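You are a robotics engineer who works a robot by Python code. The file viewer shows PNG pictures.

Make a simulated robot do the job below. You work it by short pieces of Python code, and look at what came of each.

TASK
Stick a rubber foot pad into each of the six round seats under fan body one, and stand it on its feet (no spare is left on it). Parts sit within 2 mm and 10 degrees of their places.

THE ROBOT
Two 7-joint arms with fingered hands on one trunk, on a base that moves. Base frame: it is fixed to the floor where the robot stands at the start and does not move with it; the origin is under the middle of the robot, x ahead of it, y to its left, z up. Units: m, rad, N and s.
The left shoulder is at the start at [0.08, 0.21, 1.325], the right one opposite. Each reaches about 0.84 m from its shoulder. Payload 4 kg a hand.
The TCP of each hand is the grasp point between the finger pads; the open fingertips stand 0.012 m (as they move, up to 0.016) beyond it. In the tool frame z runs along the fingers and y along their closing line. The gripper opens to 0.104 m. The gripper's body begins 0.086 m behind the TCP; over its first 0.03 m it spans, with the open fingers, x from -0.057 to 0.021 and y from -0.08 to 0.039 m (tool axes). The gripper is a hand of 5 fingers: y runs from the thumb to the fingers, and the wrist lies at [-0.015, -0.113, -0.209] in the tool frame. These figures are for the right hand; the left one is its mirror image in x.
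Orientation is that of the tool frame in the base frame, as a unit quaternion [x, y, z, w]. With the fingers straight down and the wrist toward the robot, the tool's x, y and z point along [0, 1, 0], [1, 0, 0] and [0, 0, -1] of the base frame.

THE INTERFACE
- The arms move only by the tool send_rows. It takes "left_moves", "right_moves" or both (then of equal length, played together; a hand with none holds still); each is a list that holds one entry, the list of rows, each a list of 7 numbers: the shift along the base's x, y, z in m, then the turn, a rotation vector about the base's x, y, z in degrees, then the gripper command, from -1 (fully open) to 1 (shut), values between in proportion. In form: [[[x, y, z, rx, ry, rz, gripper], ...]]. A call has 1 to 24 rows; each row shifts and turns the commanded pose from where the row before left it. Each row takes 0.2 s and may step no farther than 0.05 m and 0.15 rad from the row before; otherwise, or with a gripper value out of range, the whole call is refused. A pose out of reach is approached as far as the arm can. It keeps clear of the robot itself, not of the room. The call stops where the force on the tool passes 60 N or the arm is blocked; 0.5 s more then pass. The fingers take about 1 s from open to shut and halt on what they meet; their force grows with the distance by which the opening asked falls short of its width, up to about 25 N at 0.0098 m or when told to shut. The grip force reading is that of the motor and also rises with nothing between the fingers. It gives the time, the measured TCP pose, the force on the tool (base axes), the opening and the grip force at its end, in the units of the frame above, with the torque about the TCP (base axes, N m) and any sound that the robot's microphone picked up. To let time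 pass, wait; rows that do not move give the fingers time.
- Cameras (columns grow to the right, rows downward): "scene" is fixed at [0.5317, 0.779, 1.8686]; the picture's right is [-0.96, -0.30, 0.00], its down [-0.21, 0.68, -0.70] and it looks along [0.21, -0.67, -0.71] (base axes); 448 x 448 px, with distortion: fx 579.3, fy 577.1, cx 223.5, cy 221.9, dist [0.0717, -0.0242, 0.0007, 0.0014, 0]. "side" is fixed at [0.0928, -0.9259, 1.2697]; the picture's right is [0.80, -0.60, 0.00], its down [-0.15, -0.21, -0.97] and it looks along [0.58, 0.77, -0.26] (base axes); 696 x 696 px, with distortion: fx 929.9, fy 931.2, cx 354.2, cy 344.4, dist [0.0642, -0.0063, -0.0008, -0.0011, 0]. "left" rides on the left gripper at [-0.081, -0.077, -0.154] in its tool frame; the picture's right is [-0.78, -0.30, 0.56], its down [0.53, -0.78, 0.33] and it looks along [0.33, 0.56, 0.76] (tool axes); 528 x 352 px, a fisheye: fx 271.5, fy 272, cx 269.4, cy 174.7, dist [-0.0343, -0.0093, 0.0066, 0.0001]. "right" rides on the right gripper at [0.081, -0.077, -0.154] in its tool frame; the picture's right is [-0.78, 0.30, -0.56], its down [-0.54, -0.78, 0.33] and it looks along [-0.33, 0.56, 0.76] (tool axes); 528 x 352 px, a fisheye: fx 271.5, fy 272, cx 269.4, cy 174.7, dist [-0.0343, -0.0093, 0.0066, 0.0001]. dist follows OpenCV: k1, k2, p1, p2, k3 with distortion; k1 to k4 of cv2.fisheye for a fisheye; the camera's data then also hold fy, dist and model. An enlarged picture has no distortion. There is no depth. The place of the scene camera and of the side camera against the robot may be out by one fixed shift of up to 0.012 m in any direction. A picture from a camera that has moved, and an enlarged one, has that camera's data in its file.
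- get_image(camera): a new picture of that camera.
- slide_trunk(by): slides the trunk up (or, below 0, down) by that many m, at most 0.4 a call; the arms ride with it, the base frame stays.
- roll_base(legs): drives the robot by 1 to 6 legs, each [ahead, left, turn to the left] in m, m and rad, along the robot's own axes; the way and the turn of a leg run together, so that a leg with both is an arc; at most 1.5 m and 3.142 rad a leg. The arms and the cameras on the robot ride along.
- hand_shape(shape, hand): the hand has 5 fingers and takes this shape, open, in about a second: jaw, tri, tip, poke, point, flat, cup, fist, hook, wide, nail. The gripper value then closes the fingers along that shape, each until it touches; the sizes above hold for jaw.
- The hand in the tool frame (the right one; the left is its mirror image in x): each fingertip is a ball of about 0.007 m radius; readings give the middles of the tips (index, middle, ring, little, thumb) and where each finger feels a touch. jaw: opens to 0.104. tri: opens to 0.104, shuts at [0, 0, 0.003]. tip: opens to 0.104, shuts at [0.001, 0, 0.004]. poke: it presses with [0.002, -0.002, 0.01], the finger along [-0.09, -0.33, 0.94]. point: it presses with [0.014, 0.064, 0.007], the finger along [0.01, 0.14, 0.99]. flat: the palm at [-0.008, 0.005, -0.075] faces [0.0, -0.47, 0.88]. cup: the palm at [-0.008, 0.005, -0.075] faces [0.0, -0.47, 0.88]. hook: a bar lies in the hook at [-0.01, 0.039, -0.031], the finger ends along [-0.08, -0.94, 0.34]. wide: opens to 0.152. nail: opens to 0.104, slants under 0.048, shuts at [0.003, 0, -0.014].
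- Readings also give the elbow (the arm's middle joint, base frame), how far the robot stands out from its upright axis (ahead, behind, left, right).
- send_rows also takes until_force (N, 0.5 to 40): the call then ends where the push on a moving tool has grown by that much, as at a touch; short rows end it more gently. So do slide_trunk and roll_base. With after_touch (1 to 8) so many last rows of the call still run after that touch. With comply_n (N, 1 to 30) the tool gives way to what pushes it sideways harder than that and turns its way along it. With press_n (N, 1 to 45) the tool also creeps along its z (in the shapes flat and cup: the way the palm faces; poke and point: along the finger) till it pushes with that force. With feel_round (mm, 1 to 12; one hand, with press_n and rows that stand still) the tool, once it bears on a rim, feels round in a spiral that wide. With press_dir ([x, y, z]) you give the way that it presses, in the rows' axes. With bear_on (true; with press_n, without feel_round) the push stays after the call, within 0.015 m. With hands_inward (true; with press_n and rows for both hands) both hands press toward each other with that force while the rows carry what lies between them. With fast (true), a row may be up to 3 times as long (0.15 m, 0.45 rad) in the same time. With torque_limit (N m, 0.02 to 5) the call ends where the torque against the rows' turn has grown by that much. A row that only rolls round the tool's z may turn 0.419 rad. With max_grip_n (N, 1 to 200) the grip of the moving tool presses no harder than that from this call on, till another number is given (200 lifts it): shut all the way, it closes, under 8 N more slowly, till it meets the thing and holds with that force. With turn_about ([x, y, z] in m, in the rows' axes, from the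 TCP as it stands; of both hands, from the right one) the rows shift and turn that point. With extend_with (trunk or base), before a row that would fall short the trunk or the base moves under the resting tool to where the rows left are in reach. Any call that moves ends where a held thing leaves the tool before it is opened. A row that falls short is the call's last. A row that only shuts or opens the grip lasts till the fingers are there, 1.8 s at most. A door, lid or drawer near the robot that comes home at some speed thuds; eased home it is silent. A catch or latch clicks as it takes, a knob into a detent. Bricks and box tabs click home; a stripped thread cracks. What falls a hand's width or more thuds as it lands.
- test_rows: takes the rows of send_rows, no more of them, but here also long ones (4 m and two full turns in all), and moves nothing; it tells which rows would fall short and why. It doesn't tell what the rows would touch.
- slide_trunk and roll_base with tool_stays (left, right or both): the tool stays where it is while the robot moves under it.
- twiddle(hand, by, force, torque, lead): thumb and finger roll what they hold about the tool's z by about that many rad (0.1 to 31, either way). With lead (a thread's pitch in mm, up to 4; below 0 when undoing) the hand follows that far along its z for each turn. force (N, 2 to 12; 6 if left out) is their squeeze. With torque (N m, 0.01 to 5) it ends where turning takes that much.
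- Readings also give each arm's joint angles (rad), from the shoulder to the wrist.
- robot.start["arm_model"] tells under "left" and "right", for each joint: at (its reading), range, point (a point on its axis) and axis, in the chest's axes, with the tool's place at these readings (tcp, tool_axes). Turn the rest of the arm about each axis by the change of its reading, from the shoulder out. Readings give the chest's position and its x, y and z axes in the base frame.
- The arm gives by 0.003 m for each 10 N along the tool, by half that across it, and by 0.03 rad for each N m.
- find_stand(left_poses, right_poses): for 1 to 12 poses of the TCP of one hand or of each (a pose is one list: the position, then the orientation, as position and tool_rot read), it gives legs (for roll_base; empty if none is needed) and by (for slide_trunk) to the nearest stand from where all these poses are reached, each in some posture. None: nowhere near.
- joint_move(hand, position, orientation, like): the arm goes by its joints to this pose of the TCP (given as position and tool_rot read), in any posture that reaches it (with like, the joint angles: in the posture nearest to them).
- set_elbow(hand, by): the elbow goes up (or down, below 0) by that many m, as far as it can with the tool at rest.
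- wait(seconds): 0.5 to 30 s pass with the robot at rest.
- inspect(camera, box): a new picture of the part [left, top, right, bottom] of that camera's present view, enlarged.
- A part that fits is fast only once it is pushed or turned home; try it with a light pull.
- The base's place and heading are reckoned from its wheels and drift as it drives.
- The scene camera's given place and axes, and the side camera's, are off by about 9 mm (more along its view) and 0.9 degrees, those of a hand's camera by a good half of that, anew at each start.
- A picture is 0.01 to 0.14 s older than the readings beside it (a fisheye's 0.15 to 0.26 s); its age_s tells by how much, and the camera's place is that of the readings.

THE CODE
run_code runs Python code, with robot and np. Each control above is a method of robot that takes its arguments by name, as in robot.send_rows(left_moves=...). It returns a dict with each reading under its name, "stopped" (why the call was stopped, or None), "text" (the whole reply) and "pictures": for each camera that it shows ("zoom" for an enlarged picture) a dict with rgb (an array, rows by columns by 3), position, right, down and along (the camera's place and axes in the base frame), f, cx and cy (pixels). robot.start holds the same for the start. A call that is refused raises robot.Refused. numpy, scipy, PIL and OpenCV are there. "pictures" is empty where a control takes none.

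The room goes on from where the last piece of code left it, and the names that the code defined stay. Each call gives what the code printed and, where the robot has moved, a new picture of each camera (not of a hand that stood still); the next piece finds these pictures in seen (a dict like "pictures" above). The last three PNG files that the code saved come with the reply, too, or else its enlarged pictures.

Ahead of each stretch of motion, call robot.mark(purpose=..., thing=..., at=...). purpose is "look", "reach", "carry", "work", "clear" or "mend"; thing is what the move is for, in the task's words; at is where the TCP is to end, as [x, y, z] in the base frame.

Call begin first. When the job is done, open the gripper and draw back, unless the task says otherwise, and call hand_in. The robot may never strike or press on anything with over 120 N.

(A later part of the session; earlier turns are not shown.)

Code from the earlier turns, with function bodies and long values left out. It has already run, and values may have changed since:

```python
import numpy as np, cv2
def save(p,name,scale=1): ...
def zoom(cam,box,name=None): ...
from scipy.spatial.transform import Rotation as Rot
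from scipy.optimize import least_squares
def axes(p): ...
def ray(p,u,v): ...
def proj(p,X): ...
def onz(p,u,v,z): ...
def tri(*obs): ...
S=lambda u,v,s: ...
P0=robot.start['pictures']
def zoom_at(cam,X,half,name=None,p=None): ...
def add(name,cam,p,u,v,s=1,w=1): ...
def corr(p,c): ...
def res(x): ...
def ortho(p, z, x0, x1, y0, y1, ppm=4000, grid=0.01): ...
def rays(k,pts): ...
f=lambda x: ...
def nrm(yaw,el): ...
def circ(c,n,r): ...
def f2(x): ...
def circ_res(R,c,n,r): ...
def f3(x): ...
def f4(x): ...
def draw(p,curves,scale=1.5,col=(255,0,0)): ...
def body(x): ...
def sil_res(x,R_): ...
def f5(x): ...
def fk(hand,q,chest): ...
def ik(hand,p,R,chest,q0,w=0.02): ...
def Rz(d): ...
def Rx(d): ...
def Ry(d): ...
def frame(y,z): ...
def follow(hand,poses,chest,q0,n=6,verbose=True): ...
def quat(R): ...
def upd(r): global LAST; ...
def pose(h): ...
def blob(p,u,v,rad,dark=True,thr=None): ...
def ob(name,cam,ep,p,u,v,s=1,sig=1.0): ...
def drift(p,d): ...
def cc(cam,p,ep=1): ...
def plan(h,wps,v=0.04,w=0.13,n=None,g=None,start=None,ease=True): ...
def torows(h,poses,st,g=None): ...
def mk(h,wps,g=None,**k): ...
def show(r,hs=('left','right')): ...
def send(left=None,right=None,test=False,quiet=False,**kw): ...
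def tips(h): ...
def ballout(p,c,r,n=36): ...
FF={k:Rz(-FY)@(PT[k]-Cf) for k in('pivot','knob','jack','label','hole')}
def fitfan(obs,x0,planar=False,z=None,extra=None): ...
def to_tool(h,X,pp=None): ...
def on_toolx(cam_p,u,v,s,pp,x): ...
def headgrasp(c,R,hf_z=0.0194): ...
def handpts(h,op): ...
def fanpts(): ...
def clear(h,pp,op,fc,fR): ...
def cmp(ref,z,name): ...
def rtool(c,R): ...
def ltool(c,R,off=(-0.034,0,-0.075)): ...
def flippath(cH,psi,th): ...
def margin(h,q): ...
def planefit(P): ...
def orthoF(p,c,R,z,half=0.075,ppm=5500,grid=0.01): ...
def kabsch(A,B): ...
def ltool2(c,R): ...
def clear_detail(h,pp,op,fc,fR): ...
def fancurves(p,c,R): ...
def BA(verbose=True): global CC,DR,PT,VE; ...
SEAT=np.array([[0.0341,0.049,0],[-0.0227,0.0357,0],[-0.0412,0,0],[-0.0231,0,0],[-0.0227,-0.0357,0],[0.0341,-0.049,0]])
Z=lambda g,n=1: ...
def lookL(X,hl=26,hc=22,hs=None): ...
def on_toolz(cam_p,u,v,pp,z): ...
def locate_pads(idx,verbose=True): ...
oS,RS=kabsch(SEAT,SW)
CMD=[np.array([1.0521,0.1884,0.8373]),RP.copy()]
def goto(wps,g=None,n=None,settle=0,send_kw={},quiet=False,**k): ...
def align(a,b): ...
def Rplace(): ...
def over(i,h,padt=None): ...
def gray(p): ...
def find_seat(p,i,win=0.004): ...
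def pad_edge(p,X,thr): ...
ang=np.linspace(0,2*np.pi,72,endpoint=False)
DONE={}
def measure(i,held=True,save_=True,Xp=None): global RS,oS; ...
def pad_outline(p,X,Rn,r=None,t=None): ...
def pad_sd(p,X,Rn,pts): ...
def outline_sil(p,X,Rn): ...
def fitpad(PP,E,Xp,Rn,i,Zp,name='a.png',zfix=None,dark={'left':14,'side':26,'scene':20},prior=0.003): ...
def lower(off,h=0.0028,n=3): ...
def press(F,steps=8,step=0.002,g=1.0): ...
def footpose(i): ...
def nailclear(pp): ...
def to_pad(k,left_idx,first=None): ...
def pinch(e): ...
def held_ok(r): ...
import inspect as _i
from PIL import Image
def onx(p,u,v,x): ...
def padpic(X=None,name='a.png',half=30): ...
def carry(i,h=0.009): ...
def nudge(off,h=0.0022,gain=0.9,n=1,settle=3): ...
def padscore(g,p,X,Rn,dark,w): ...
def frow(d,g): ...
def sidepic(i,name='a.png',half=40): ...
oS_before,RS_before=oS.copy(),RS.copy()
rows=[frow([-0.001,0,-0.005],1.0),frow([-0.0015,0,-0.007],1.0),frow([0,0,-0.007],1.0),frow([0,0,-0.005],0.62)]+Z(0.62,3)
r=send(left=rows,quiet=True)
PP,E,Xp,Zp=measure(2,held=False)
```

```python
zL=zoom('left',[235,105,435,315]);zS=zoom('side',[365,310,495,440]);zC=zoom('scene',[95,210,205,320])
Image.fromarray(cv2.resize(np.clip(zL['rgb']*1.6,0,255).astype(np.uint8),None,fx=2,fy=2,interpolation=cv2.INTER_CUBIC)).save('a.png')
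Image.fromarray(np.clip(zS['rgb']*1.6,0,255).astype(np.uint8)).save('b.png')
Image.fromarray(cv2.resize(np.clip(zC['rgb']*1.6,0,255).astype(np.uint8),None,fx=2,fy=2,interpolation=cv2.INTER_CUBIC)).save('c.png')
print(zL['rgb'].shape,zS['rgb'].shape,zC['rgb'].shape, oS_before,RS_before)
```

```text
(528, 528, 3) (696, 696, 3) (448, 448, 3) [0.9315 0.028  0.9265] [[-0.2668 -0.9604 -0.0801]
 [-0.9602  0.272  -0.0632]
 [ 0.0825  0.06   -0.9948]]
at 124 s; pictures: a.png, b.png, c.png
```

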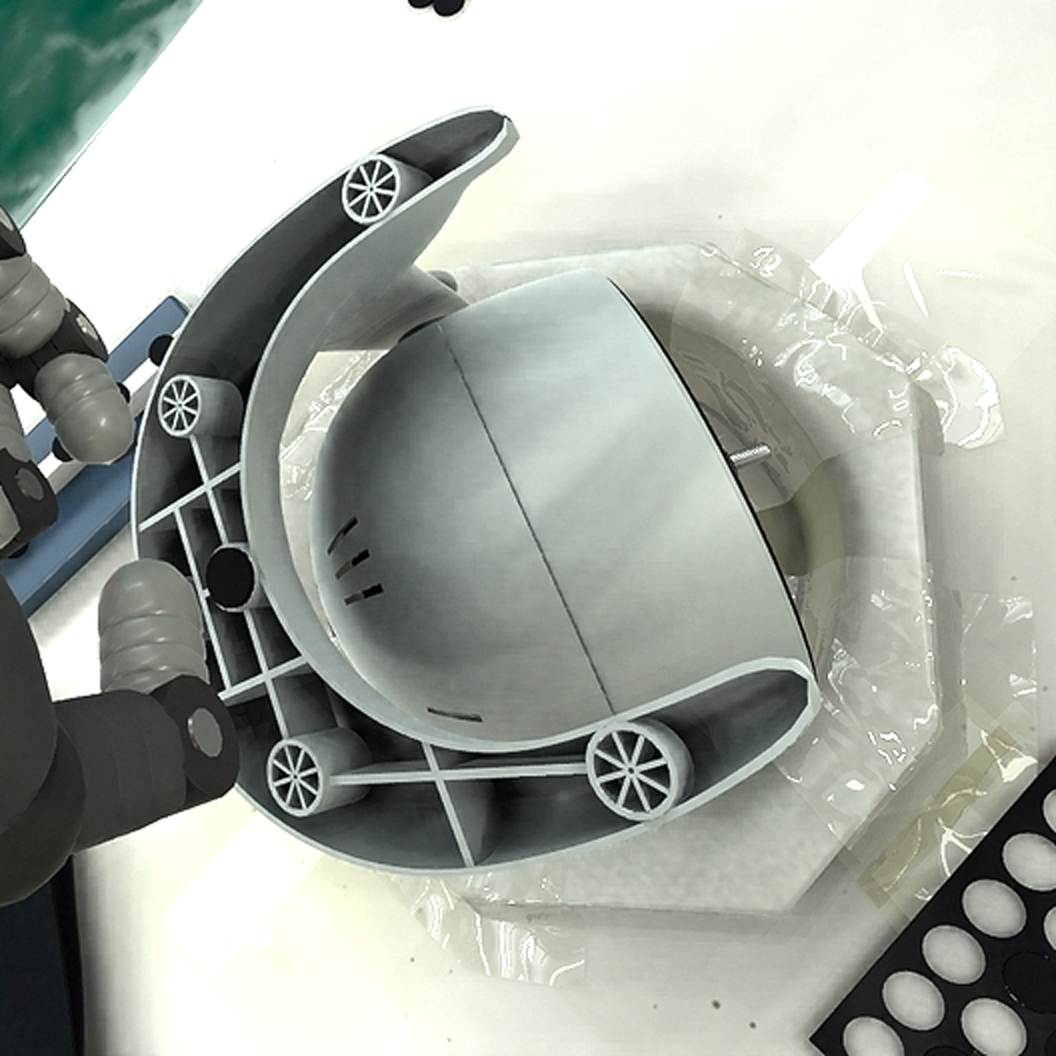

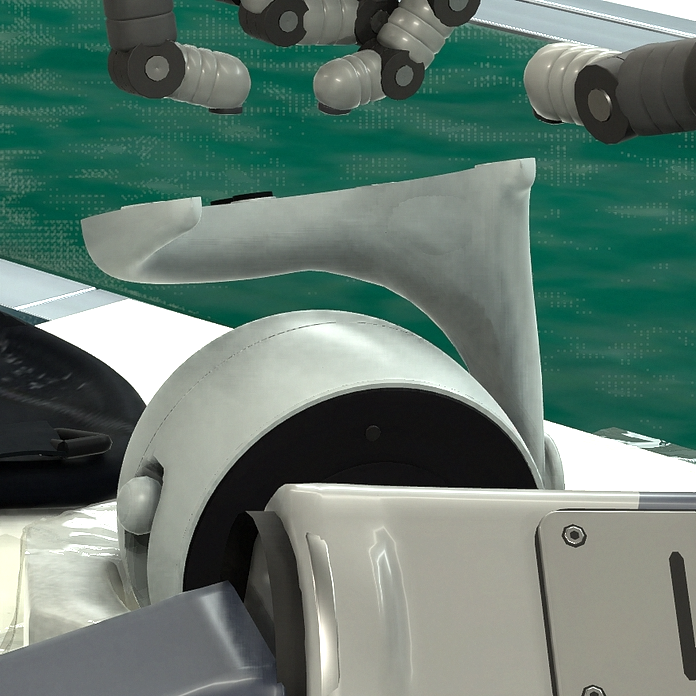

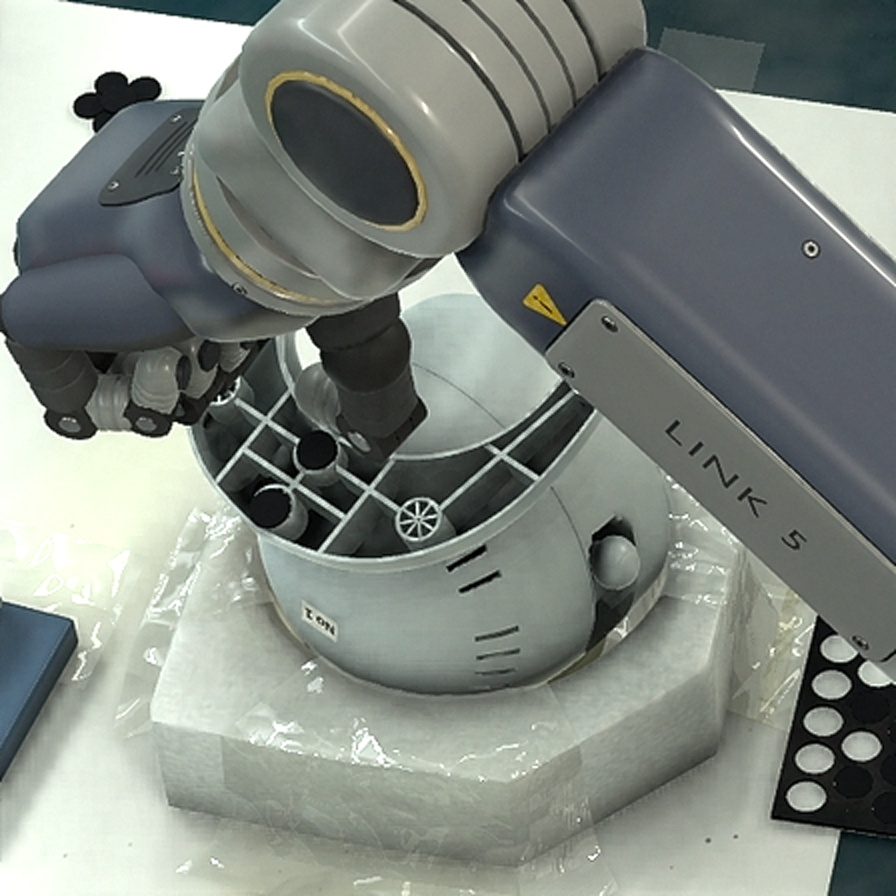

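```python
pL,pS,pC=cc('left',zL),cc('side',zS),cc('scene',zC)
obs=[(pL,5,(372,189)),(pL,4,(181,405)),(pL,1,(296,776)),(pL,0,(632,771)),(pC,1,(418,520))]
def f(x):
    Rn=Rot.from_rotvec(x[3:]).as_matrix()@RS_before;o=oS_before+x[:3]
    return np.concatenate([proj(p,o+Rn@SEAT[k])[0]-(np.array(uv)+.5)/2+.5 for p,k,uv in obs]+[0.5*(proj(pC,o+Rn@(SEAT[3]+[0.0004,0.0003,-0.0015]))[0]-np.array([316,449])/2),0.5*(proj(pL,o+Rn@(SEAT[3]+[0.0004,0.0003,-0.001]))[0]-np.array([229,578])/2)])
s=least_squares(f,np.array([0,0.02,0,-0.25,0,0]),x_scale=[.001]*3+[.01]*3);print(s.x[:3],np.degrees(s.x[3:]),np.round(s.fun,1))
oS=oS_before+s.x[:3];RS=Rot.from_rotvec(s.x[3:]).as_matrix()@RS_before
print(oS,RS,'head',oS+RS@[0,0.003,0.0885],'before',oS_before+RS_before@[0,0.003,0.0885]);print(oS+SEAT@RS.T)
ims=[]
for cam,half in(('scene',12),('side',20)):
    z=zoom_at(cam,oS+RS@(0.5*(SEAT[2]+SEAT[3])),half,None,cc(cam,P0[cam]) if cam in P0 else None);p=cc(cam,z)
    ring=np.c_[0.006*np.cos(ang),0.006*np.sin(ang),0*ang]
    z2=dict(p);z2['rgb']=np.clip(z['rgb']*1.8,0,255).astype(np.uint8)
    ims.append(cv2.resize(draw(z2,[oS+(SEAT[k]+ring[::2])@RS.T for k in(2,3)],scale=700/z['rgb'].shape[0]),(700,700)))
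Image.fromarray(np.hstack(ims)).save('a.png')
```

```text
[-0.005   0.02   -0.0092] [-15.1796  -1.7724  -4.5581] [ 0.5  0.  -0.8 -0.7 -0.9 -0.4 -0.8 -0.4  3.3  1.1  1.6  0.5 -0.1 -0.5]
[0.9265 0.048  0.9174] [[-0.3468 -0.9357 -0.065 ]
 [-0.8822  0.349  -0.3162]
 [ 0.3186 -0.0523 -0.9465]] head [0.9179 0.0211 0.8334] before [0.9215 0.0232 0.8387]
[[0.8688 0.035  0.9257]
 [0.901  0.0805 0.9083]
 [0.9408 0.0844 0.9042]
 [0.9345 0.0684 0.91  ]
 [0.9678 0.0556 0.912 ]
 [0.9605 0.0009 0.9308]]
at 124 s; pictures: a.png
```

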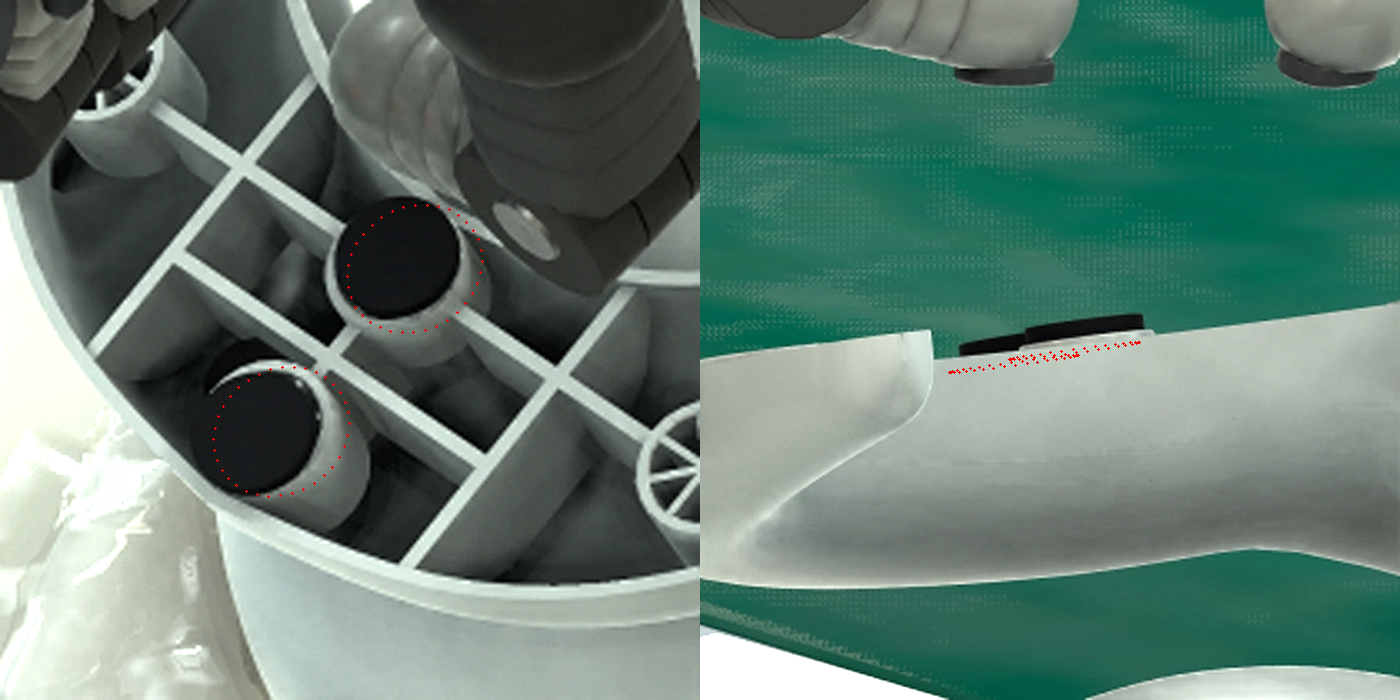

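```python
print({k:(np.round(v,4) if not callable(v) else 0) for k,v in FF.items()} if isinstance(FF,dict) else FF)
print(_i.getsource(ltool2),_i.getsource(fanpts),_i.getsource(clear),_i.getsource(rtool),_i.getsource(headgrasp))
zS1=zoom('side',[376,320,426,370]);zS2=zoom('side',[421,315,471,365])
ring=np.c_[0.006*np.cos(ang),0.006*np.sin(ang),0*ang]
for nm,z in(('a.png',zS1),('b.png',zS2)):
    p=dict(cc('side',z));p['rgb']=np.clip(z['rgb']*1.5,0,255).astype(np.uint8)
    Image.fromarray(draw(p,[oS+(SEAT[k]+ring[::6])@RS.T for k in range(6)],scale=1.5)).save(nm)
```

```text
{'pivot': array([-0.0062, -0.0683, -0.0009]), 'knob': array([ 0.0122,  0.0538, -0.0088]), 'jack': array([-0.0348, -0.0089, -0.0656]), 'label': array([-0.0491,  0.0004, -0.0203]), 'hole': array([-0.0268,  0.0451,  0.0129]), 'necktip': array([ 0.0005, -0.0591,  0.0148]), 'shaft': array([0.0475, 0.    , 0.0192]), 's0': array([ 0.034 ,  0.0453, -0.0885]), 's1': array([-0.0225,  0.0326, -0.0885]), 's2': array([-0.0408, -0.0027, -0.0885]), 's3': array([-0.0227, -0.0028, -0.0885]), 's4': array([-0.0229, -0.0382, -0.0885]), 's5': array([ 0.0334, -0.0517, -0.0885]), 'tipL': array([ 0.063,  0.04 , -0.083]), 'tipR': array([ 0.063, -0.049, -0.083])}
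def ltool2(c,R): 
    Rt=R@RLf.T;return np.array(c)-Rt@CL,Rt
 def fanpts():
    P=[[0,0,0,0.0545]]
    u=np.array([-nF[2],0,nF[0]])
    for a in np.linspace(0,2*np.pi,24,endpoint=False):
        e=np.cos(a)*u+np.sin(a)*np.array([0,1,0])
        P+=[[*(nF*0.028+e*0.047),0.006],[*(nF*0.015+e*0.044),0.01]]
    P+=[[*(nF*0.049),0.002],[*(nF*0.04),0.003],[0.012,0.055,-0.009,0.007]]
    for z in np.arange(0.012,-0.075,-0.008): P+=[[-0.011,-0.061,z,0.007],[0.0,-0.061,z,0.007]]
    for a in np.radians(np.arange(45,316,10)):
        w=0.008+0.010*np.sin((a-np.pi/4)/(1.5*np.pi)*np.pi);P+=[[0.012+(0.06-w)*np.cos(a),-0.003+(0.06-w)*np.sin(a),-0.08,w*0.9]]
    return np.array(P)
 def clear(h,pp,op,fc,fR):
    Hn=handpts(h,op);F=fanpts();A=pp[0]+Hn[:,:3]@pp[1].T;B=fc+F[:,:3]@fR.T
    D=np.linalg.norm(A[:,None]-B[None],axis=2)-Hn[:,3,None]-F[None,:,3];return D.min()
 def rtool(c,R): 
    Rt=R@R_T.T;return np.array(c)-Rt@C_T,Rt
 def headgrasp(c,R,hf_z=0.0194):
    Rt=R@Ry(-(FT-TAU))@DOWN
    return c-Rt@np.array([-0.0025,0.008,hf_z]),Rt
at 124 s; pictures: a.png, b.png
```

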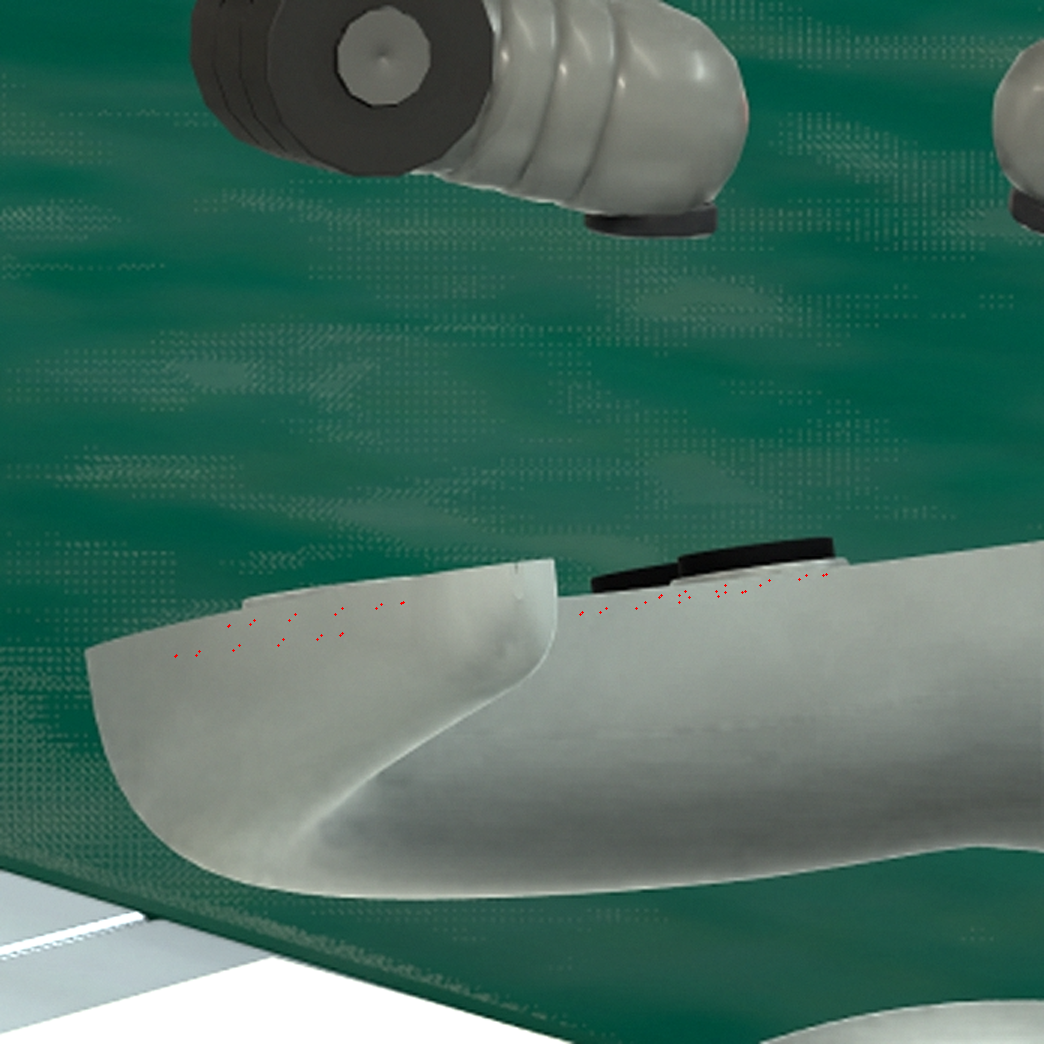

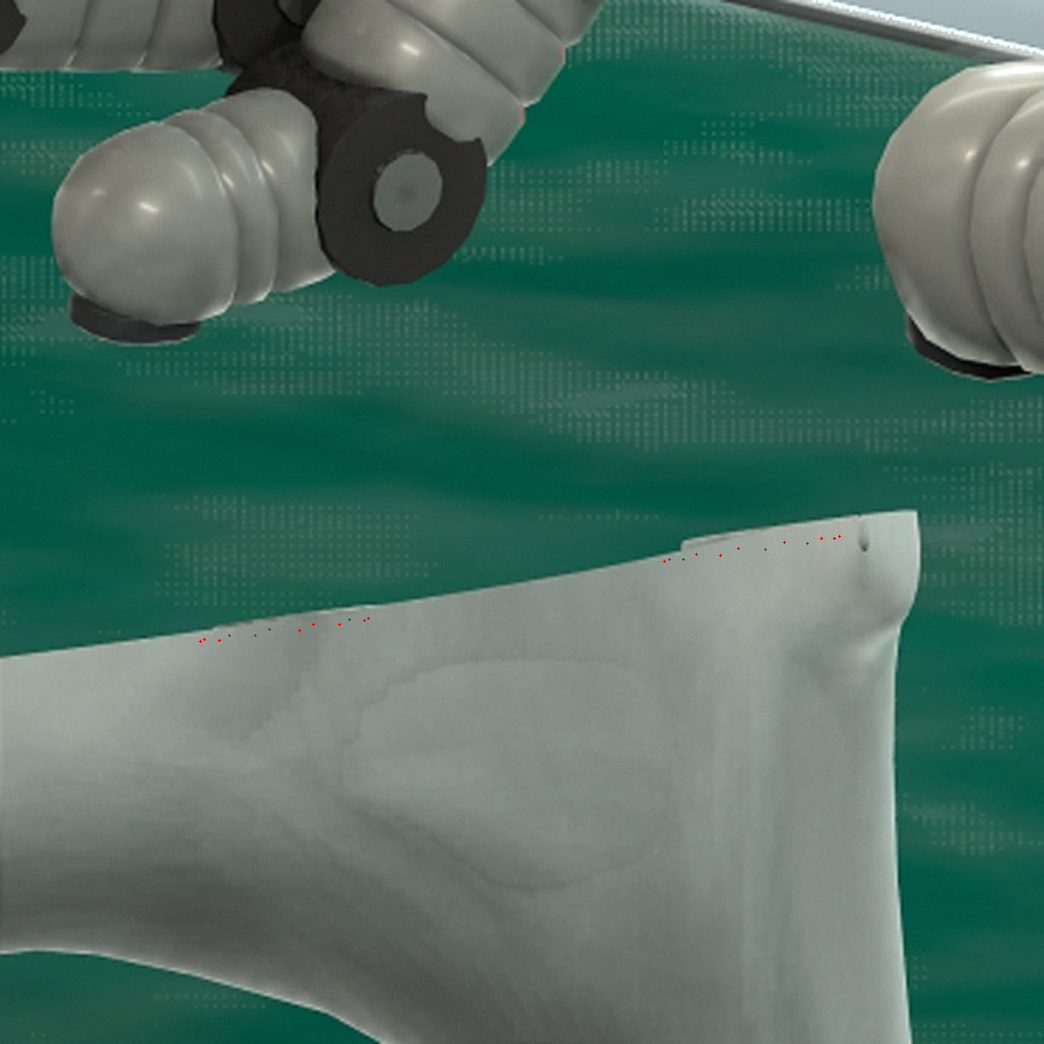

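```python
pS1,pS2=cc('side',zS1),cc('side',zS2)
u15=lambda uv:(np.array(uv,float)+.5)/1.5-.5
SIDEOBS=[(pS1,0,-1,u15((244,600))),(pS1,3,-1,u15((672,581))),(pS1,3,1,u15((846,558))),(pS2,5,-1,u15((683,542))),(pS2,4,-1,u15((216,627)))]
def ringend(p,o,Rn,k,sg,r=0.006):
    c=o+Rn@SEAT[k];v=c-p['position'];t=np.cross(v,Rn[:,2]);t/=np.linalg.norm(t)
    if t@np.array(p['right'])<0:t=-t
    return proj(p,c+sg*r*t)[0]
def shifted(cam,p,x):
    if cam!='left': return p
    q=corr(p,np.r_[0,0,0,x[3:6]]);q['position']=q['position']+x[:3];return q
rawL=cc('left',robot.get_image(camera='left')['pictures']['left'])
uv=proj(rawL,oS+SEAT@RS.T);lo=np.maximum(uv.min(0)-22,0);hi=np.minimum(uv.max(0)+22,[528,352])
pL=cc('left',zoom('left',[*lo,*hi]));zC2=zoom('scene',[112,228,187,303]);pC=cc('scene',zC2)
so=[]
for cam,p in(('left',pL),('scene',pC)):
    for k in(0,1,4,5):
        f_=find_seat(p,k,0.005)
        print(cam,k,f_)
        if f_ and f_[1]>2.0: so.append((cam,p,k,f_[0]))
def f(x):
    Rn=Rot.from_rotvec(x[3:6]).as_matrix()@RS;o=oS+x[:3]
    r=[(proj(shifted(c_,p,x[6:12]),o+Rn@SEAT[k])[0]-uv)/0.5 for c_,p,k,uv in so]
    r+=[(ringend(p,o,Rn,k,sg)-uv)/np.array([3 if k==4 else 1.5,1.0]) for p,k,sg,uv in SIDEOBS]
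    return np.concatenate(r+[x[6:9]/0.001,x[9:12]/0.004])
s=least_squares(f,np.zeros(12),x_scale=[.001]*3+[.01]*3+[.001]*3+[.01]*3);x=s.x
print(np.round(x[:3]*1e3,2),np.round(np.degrees(x[3:6]),2),np.round(x[6:9]*1e3,2),np.round(np.degrees(x[9:]),2));print(np.round(s.fun,1))
oS=oS+x[:3];RS=Rot.from_rotvec(x[3:6]).as_matrix()@RS
print(oS,RS,'head',oS+RS@[0,0.003,0.0885])
for i in(3,2):
    Xp=oS+RS@(SEAT[i]+[0,0,-0.0009])
    Zp={'scene':zoom_at('scene',Xp,12,None,cc('scene',P0['scene'])),'side':zoom_at('side',Xp,30,None,cc('side',P0['side']))}
    X,off=fitpad({c_:cc(c_,Zp[c_]) for c_ in Zp},None,Xp,RS,i,Zp,name='ab'[i-2]+'.png',zfix=-0.00085)
```

```text
left 0 (array([395.3733, 426.97  ]), np.float32(12.655896))
left 1 (array([186.6978, 430.7632]), np.float32(8.345776))
left 4 (array([115.0088, 200.287 ]), np.float32(8.064133))
left 5 (array([233.8228,  65.7074]), np.float32(10.92472))
scene 0 (array([322.2179, 175.08  ]), np.float32(0.50445))
scene 1 (array([205.2565, 273.1469]), np.float32(7.3771105))
scene 4 (array([ 75.3429, 173.0903]), np.float32(0.44154286))
scene 5 (array([149.4789,  29.638 ]), np.float32(0.24432684))
[1.8  0.33 0.93] [-0.25  0.38  0.07] [1.44 0.25 0.1 ] [ 0.14 -0.12  0.15]
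[-0.3 -0.2 -0.1  0.4  0.1 -0.3  0.2  0.  -0.5 -1.2  0.5  0.3  0.6 -0.1
 -0.8  0.3 -1.1 -0.2 -0.3  0.2  1.4  0.3  0.1  0.6 -0.5  0.6]
[0.9283 0.0484 0.9183] [[-0.3437 -0.9364 -0.0709]
 [-0.8812  0.3477 -0.3204]
 [ 0.3247 -0.0476 -0.9446]] head [0.9192 0.021  0.8345]
pad rel. seat 3 mm (foot axes) [ 0.32  0.55 -1.09] tilt 2.0 score 1.81
pad rel. seat 2 mm (foot axes) [-1.18  0.79 -1.28] tilt 3.1 score 1.19
at 124 s; pictures: b.png, a.png
```

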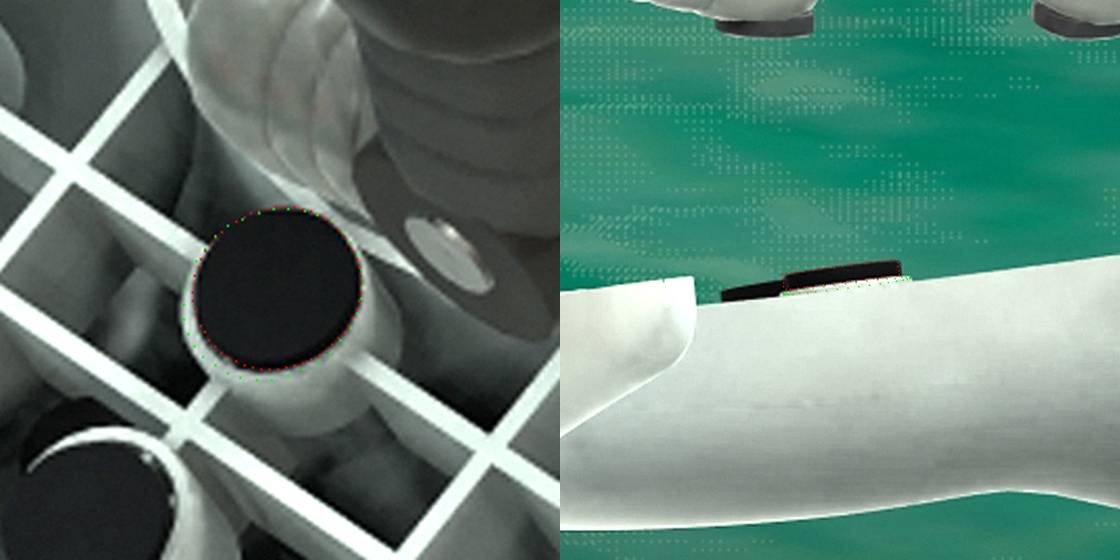

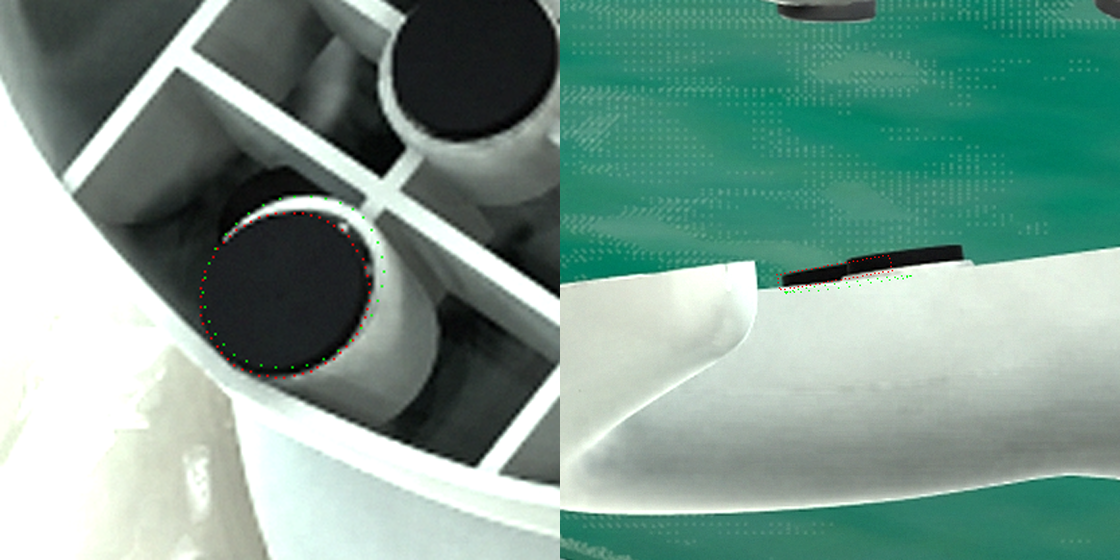

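```python
DONE[3]=np.array([0.0004,0.0004,-0.0009]);DONE[2]=np.array([-0.0011,0.0006,-0.0009])
CMD[0]=CMD[0]+np.array([0.0006,0.0004,0.0018])   # running estimate of the commanded pose
Rn=Rplace();print(Rn, RS.T@Rn)
NT=np.array([-0.002,0.001,-0.0085])
tp=oS+RS@(SEAT[3]+[0.0003,-0.002,-0.0005])-Rn@NT
robot.mark(purpose='reach',thing='rubber foot pad',at=list(tp))
wps=[(tp-RS[:,2]*0.010,Rn),(tp,Rn)]
poses,_=plan('left',wps,start=tuple(CMD),n=6);print([np.round(RS.T@(q[0]+q[1]@NT-oS),4) for q in poses])
send(left=torows('left',poses,tuple(CMD),0.70),test=True)
for i in(4,0,1,5):
    p_,R_=over(i,0.002);send(left=torows('left',[(p_,R_)],tuple(CMD),0.70),test=True)
```

```text
[[ 0.2469  0.9665 -0.0709]
 [ 0.9119 -0.2564 -0.3204]
 [-0.3279  0.0144 -0.9446]] [[-0.9948 -0.1015 -0.    ]
 [ 0.1015 -0.9948  0.    ]
 [-0.      0.      1.    ]]
[array([-0.0188, -0.0078, -0.0239]), array([-0.0192, -0.0064, -0.0226]), array([-0.0201, -0.0049, -0.0199]), array([-0.0213, -0.0034, -0.0156]), array([-0.0229, -0.0019, -0.0087]), array([-0.0228, -0.002 , -0.0005])]
every row is in reach
left fingertips at the last pose, as now bent (base frame): [[0.954, 0.065, 0.918], [0.938, 0.091, 0.945], [0.941, 0.11, 0.948], [0.942, 0.123, 0.95], [0.92, 0.075, 0.918]]
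every row is in reach
left fingertips at the last pose, as now bent (base frame): [[0.985, 0.054, 0.922], [0.97, 0.08, 0.949], [0.973, 0.099, 0.952], [0.974, 0.112, 0.954], [0.951, 0.063, 0.922]]
every row is in reach
left fingertips at the last pose, as now bent (base frame): [[0.886, 0.034, 0.936], [0.871, 0.06, 0.963], [0.874, 0.078, 0.966], [0.875, 0.091, 0.968], [0.853, 0.043, 0.936]]
every row is in reach
left fingertips at the last pose, as now bent (base frame): [[0.918, 0.079, 0.918], [0.903, 0.105, 0.945], [0.906, 0.124, 0.948], [0.907, 0.136, 0.95], [0.885, 0.088, 0.919]]
every row is in reach
left fingertips at the last pose, as now bent (base frame): [[0.978, 0.0, 0.941], [0.963, 0.025, 0.968], [0.966, 0.044, 0.971], [0.967, 0.057, 0.973], [0.944, 0.009, 0.941]]
at 124 s; pictures: scene, side
```

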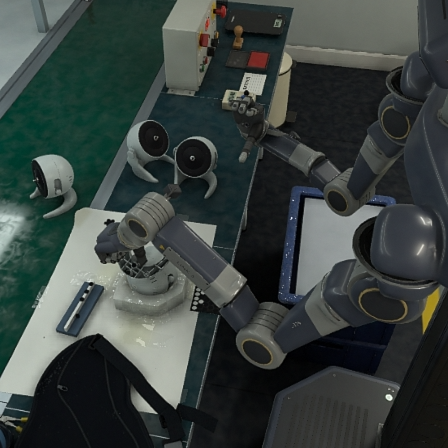

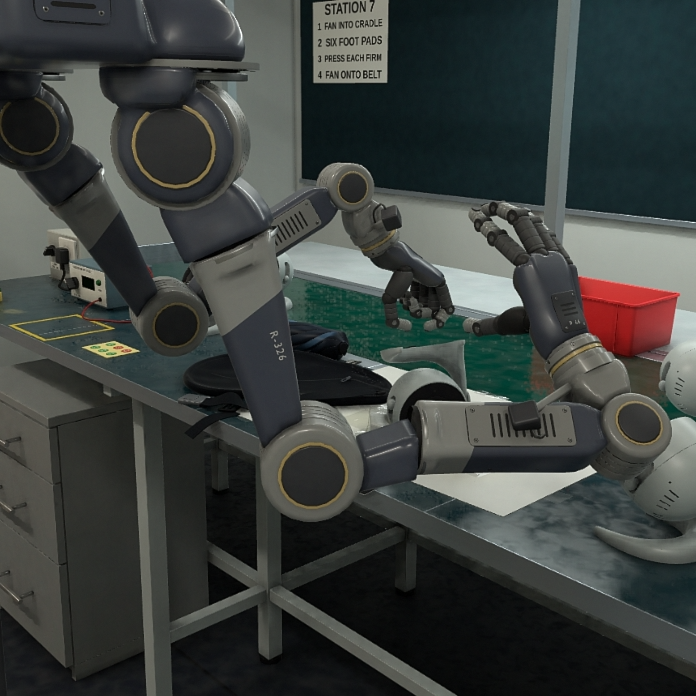

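```python
r=goto([(tp-RS[:,2]*0.008,Rn),(tp-RS[:,2]*0.0007,Rn)],n=6,g=0.70,settle=3,quiet=True,send_kw=dict(max_grip_n=3))
print(r['stopped'],r['left_mean force'],r.get('left_touch'),np.round(RS.T@(pose('left')[0]-CMD[0])*1e3,1),r['left_opening'])
def twopic(i,name='a.png',half=20):
    X=oS+RS@SEAT[i]
    a=zoom_at('side',X,half,None,cc('side',P0['side']));b=zoom_at('left',X,30,None,cc('left',robot.get_image(camera='left')['pictures']['left']))
    Image.fromarray(np.hstack([cv2.resize(np.clip(z['rgb']*g_,0,255).astype(np.uint8),(696,696),interpolation=cv2.INTER_CUBIC) for z,g_ in((b,2.2),(a,1.8))])).save(name);return a,b
A0,B0=twopic(3)
```

```text
None [0.01, -0.06, 0.03] None [-1.   0.3 -0.6] 0.0157
at 126 s; pictures: scene, left, side, a.png
```

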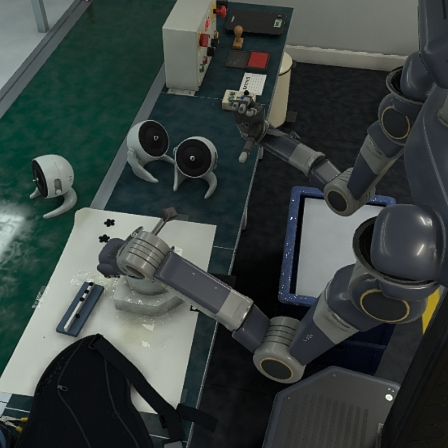

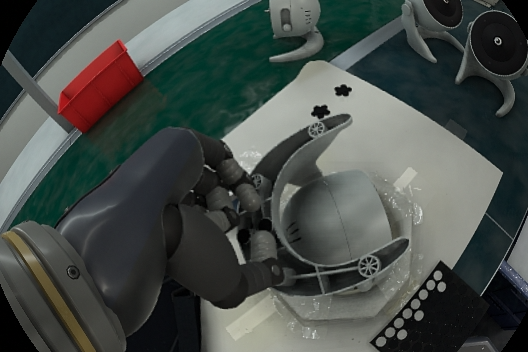

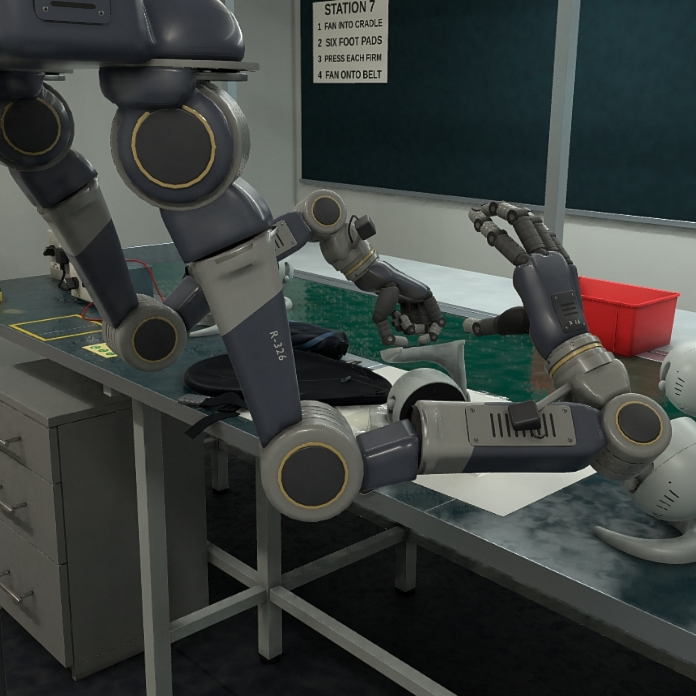

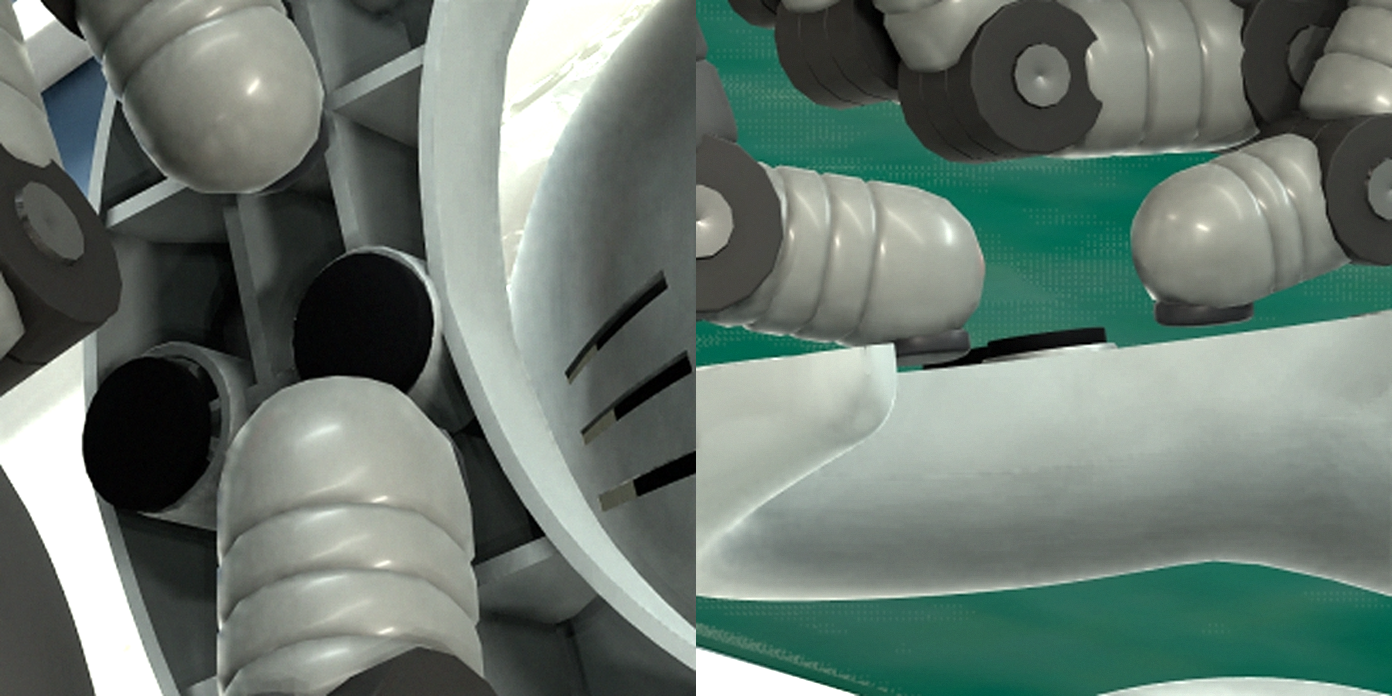

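```python
robot.mark(purpose='work',thing='rubber foot pad',at=list(CMD[0]))
r=send(left=[frow([0.0005,-0.0014,0.0012],0.70)]+Z(0.70,3),quiet=True)
print(r['stopped'],r['left_mean force'],r.get('left_touch'),np.round(RS.T@(pose('left')[0]-CMD[0])*1e3,1),r['left_opening'])
A1,B1=twopic(3)
```

```text
None [0.11, 0.06, 0.0] None [-1.1  0.7 -1. ] 0.0157
at 127 s; pictures: scene, side, a.png
```

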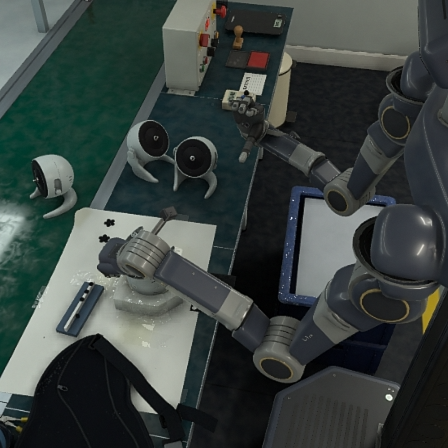

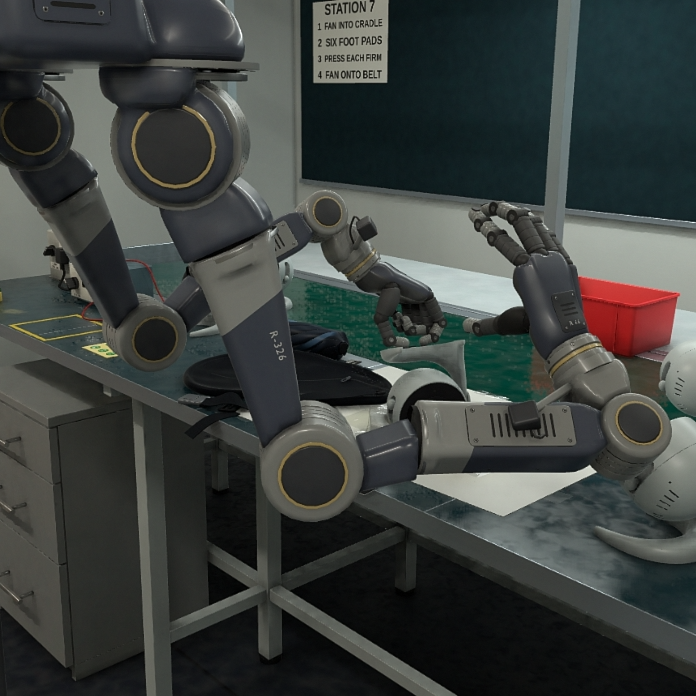

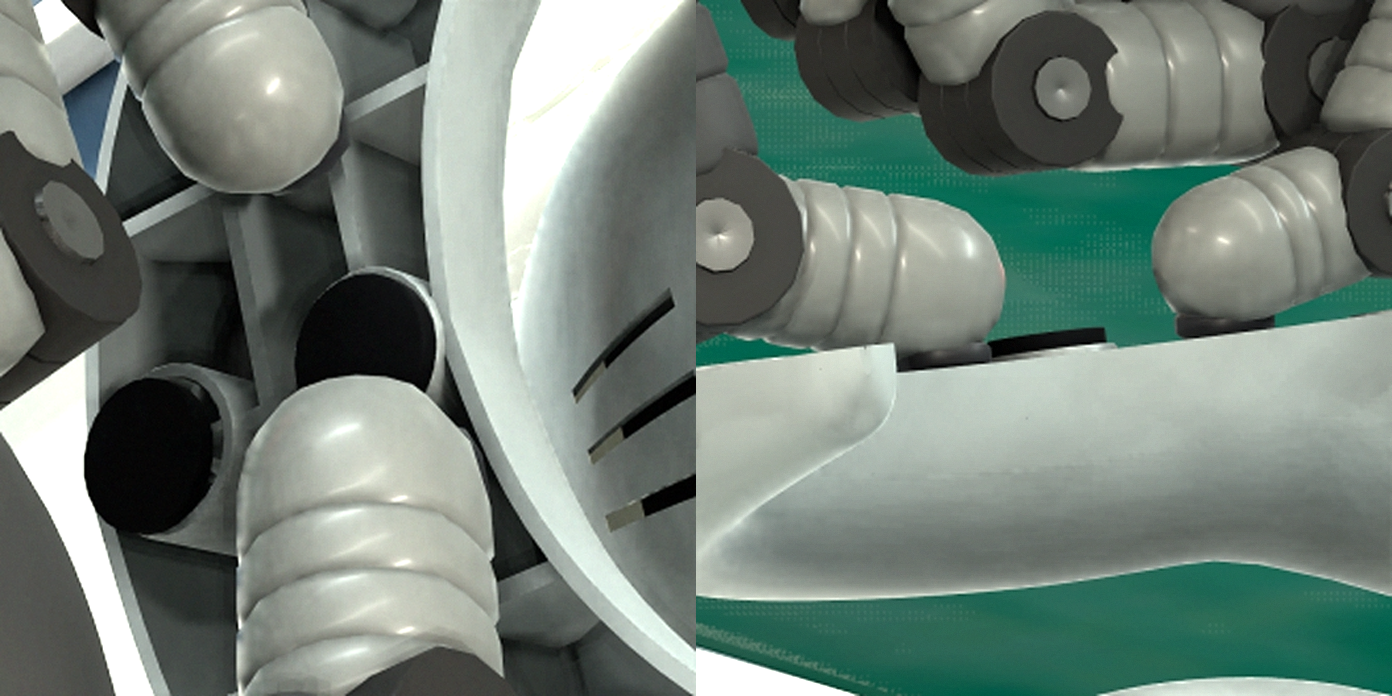

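```python
r=send(left=[frow([0,0,-0.0008],0.70)]+Z(0.70,1)+Z(0.785,3),quiet=True)
print(r['stopped'],r['left_mean force'],r.get('left_touch'),np.round(RS.T@(pose('left')[0]-CMD[0])*1e3,1),r['left_opening'],r['left_grip_force'])
A2,B2=twopic(3)
```

```text
None [-0.52, 0.39, 0.02] None [-1.2  0.7 -0.3] 0.0114 0.1
at 129 s; pictures: scene, left, side, a.png
```

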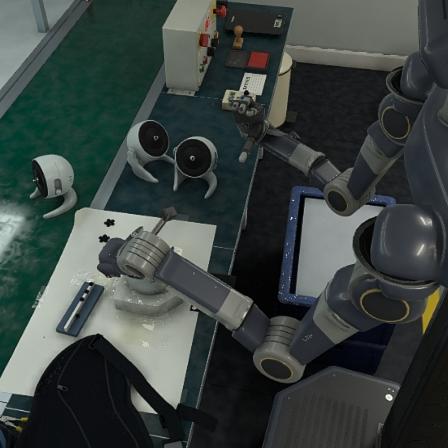

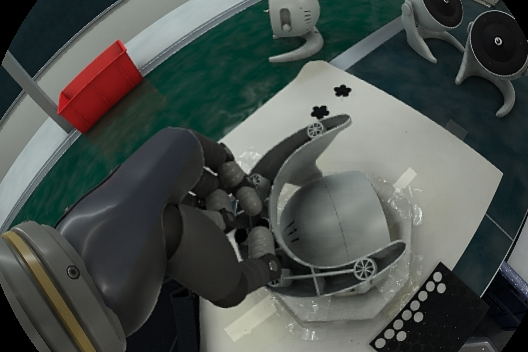

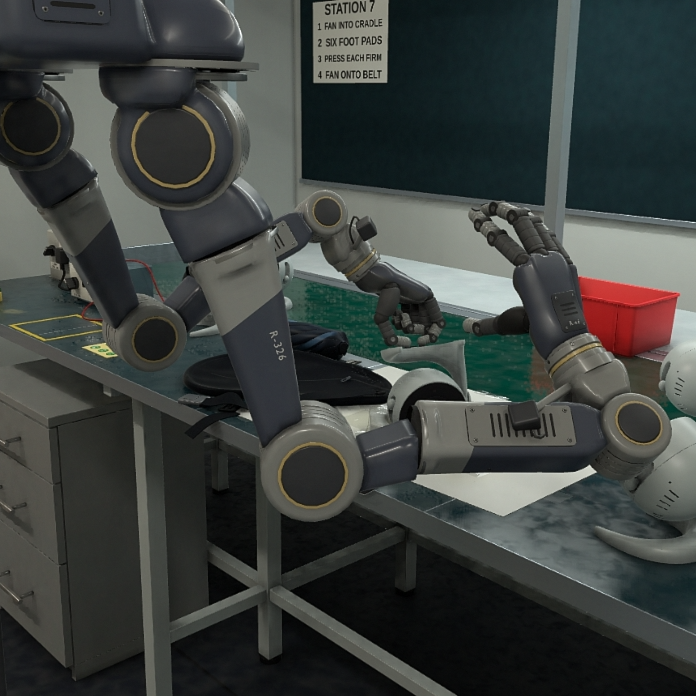

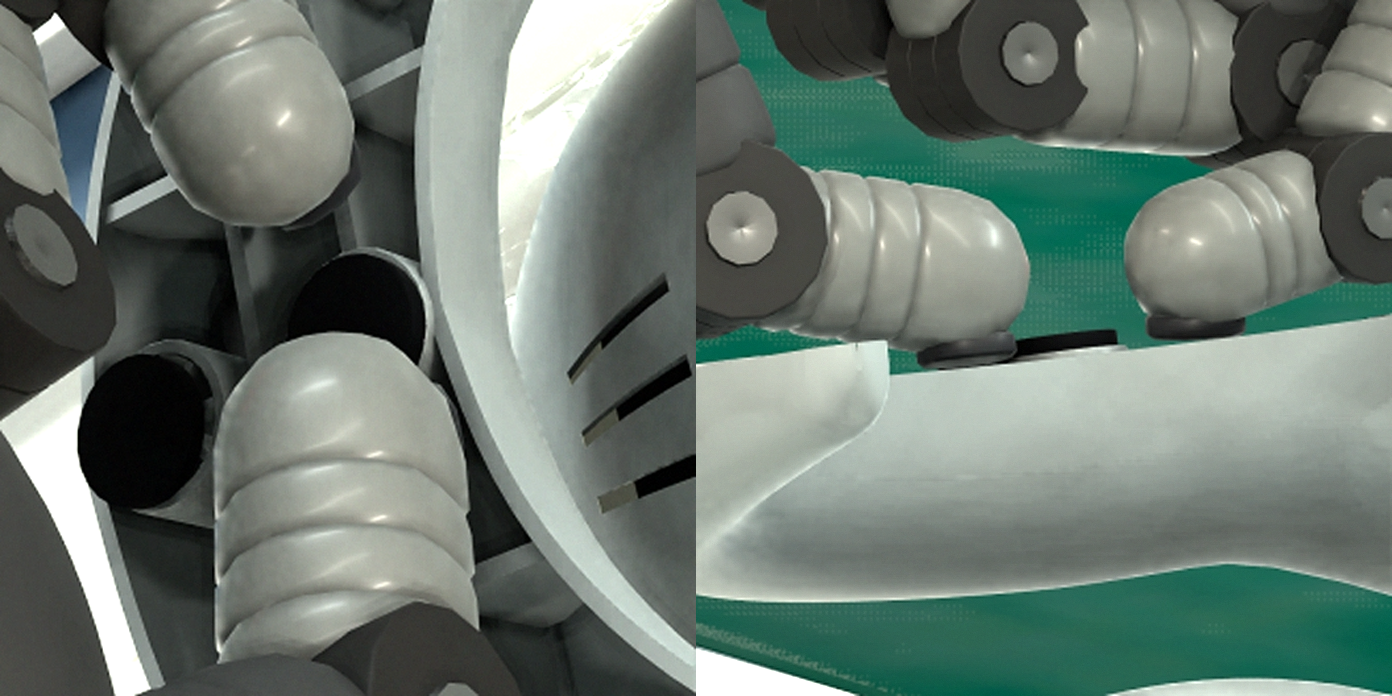

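```python
r=send(left=Z(0.845,3),quiet=True)
print(r['stopped'],r['left_mean force'],r.get('left_touch'),r['left_opening'],r['left_grip_force'])
A3,B3=twopic(3)
```

```text
None [-0.6, -0.06, -0.09] [None, None, None, None, [-0.0005, -0.0075, -0.0082]] 0.009 0.0
at 130 s; pictures: scene, side, a.png
```

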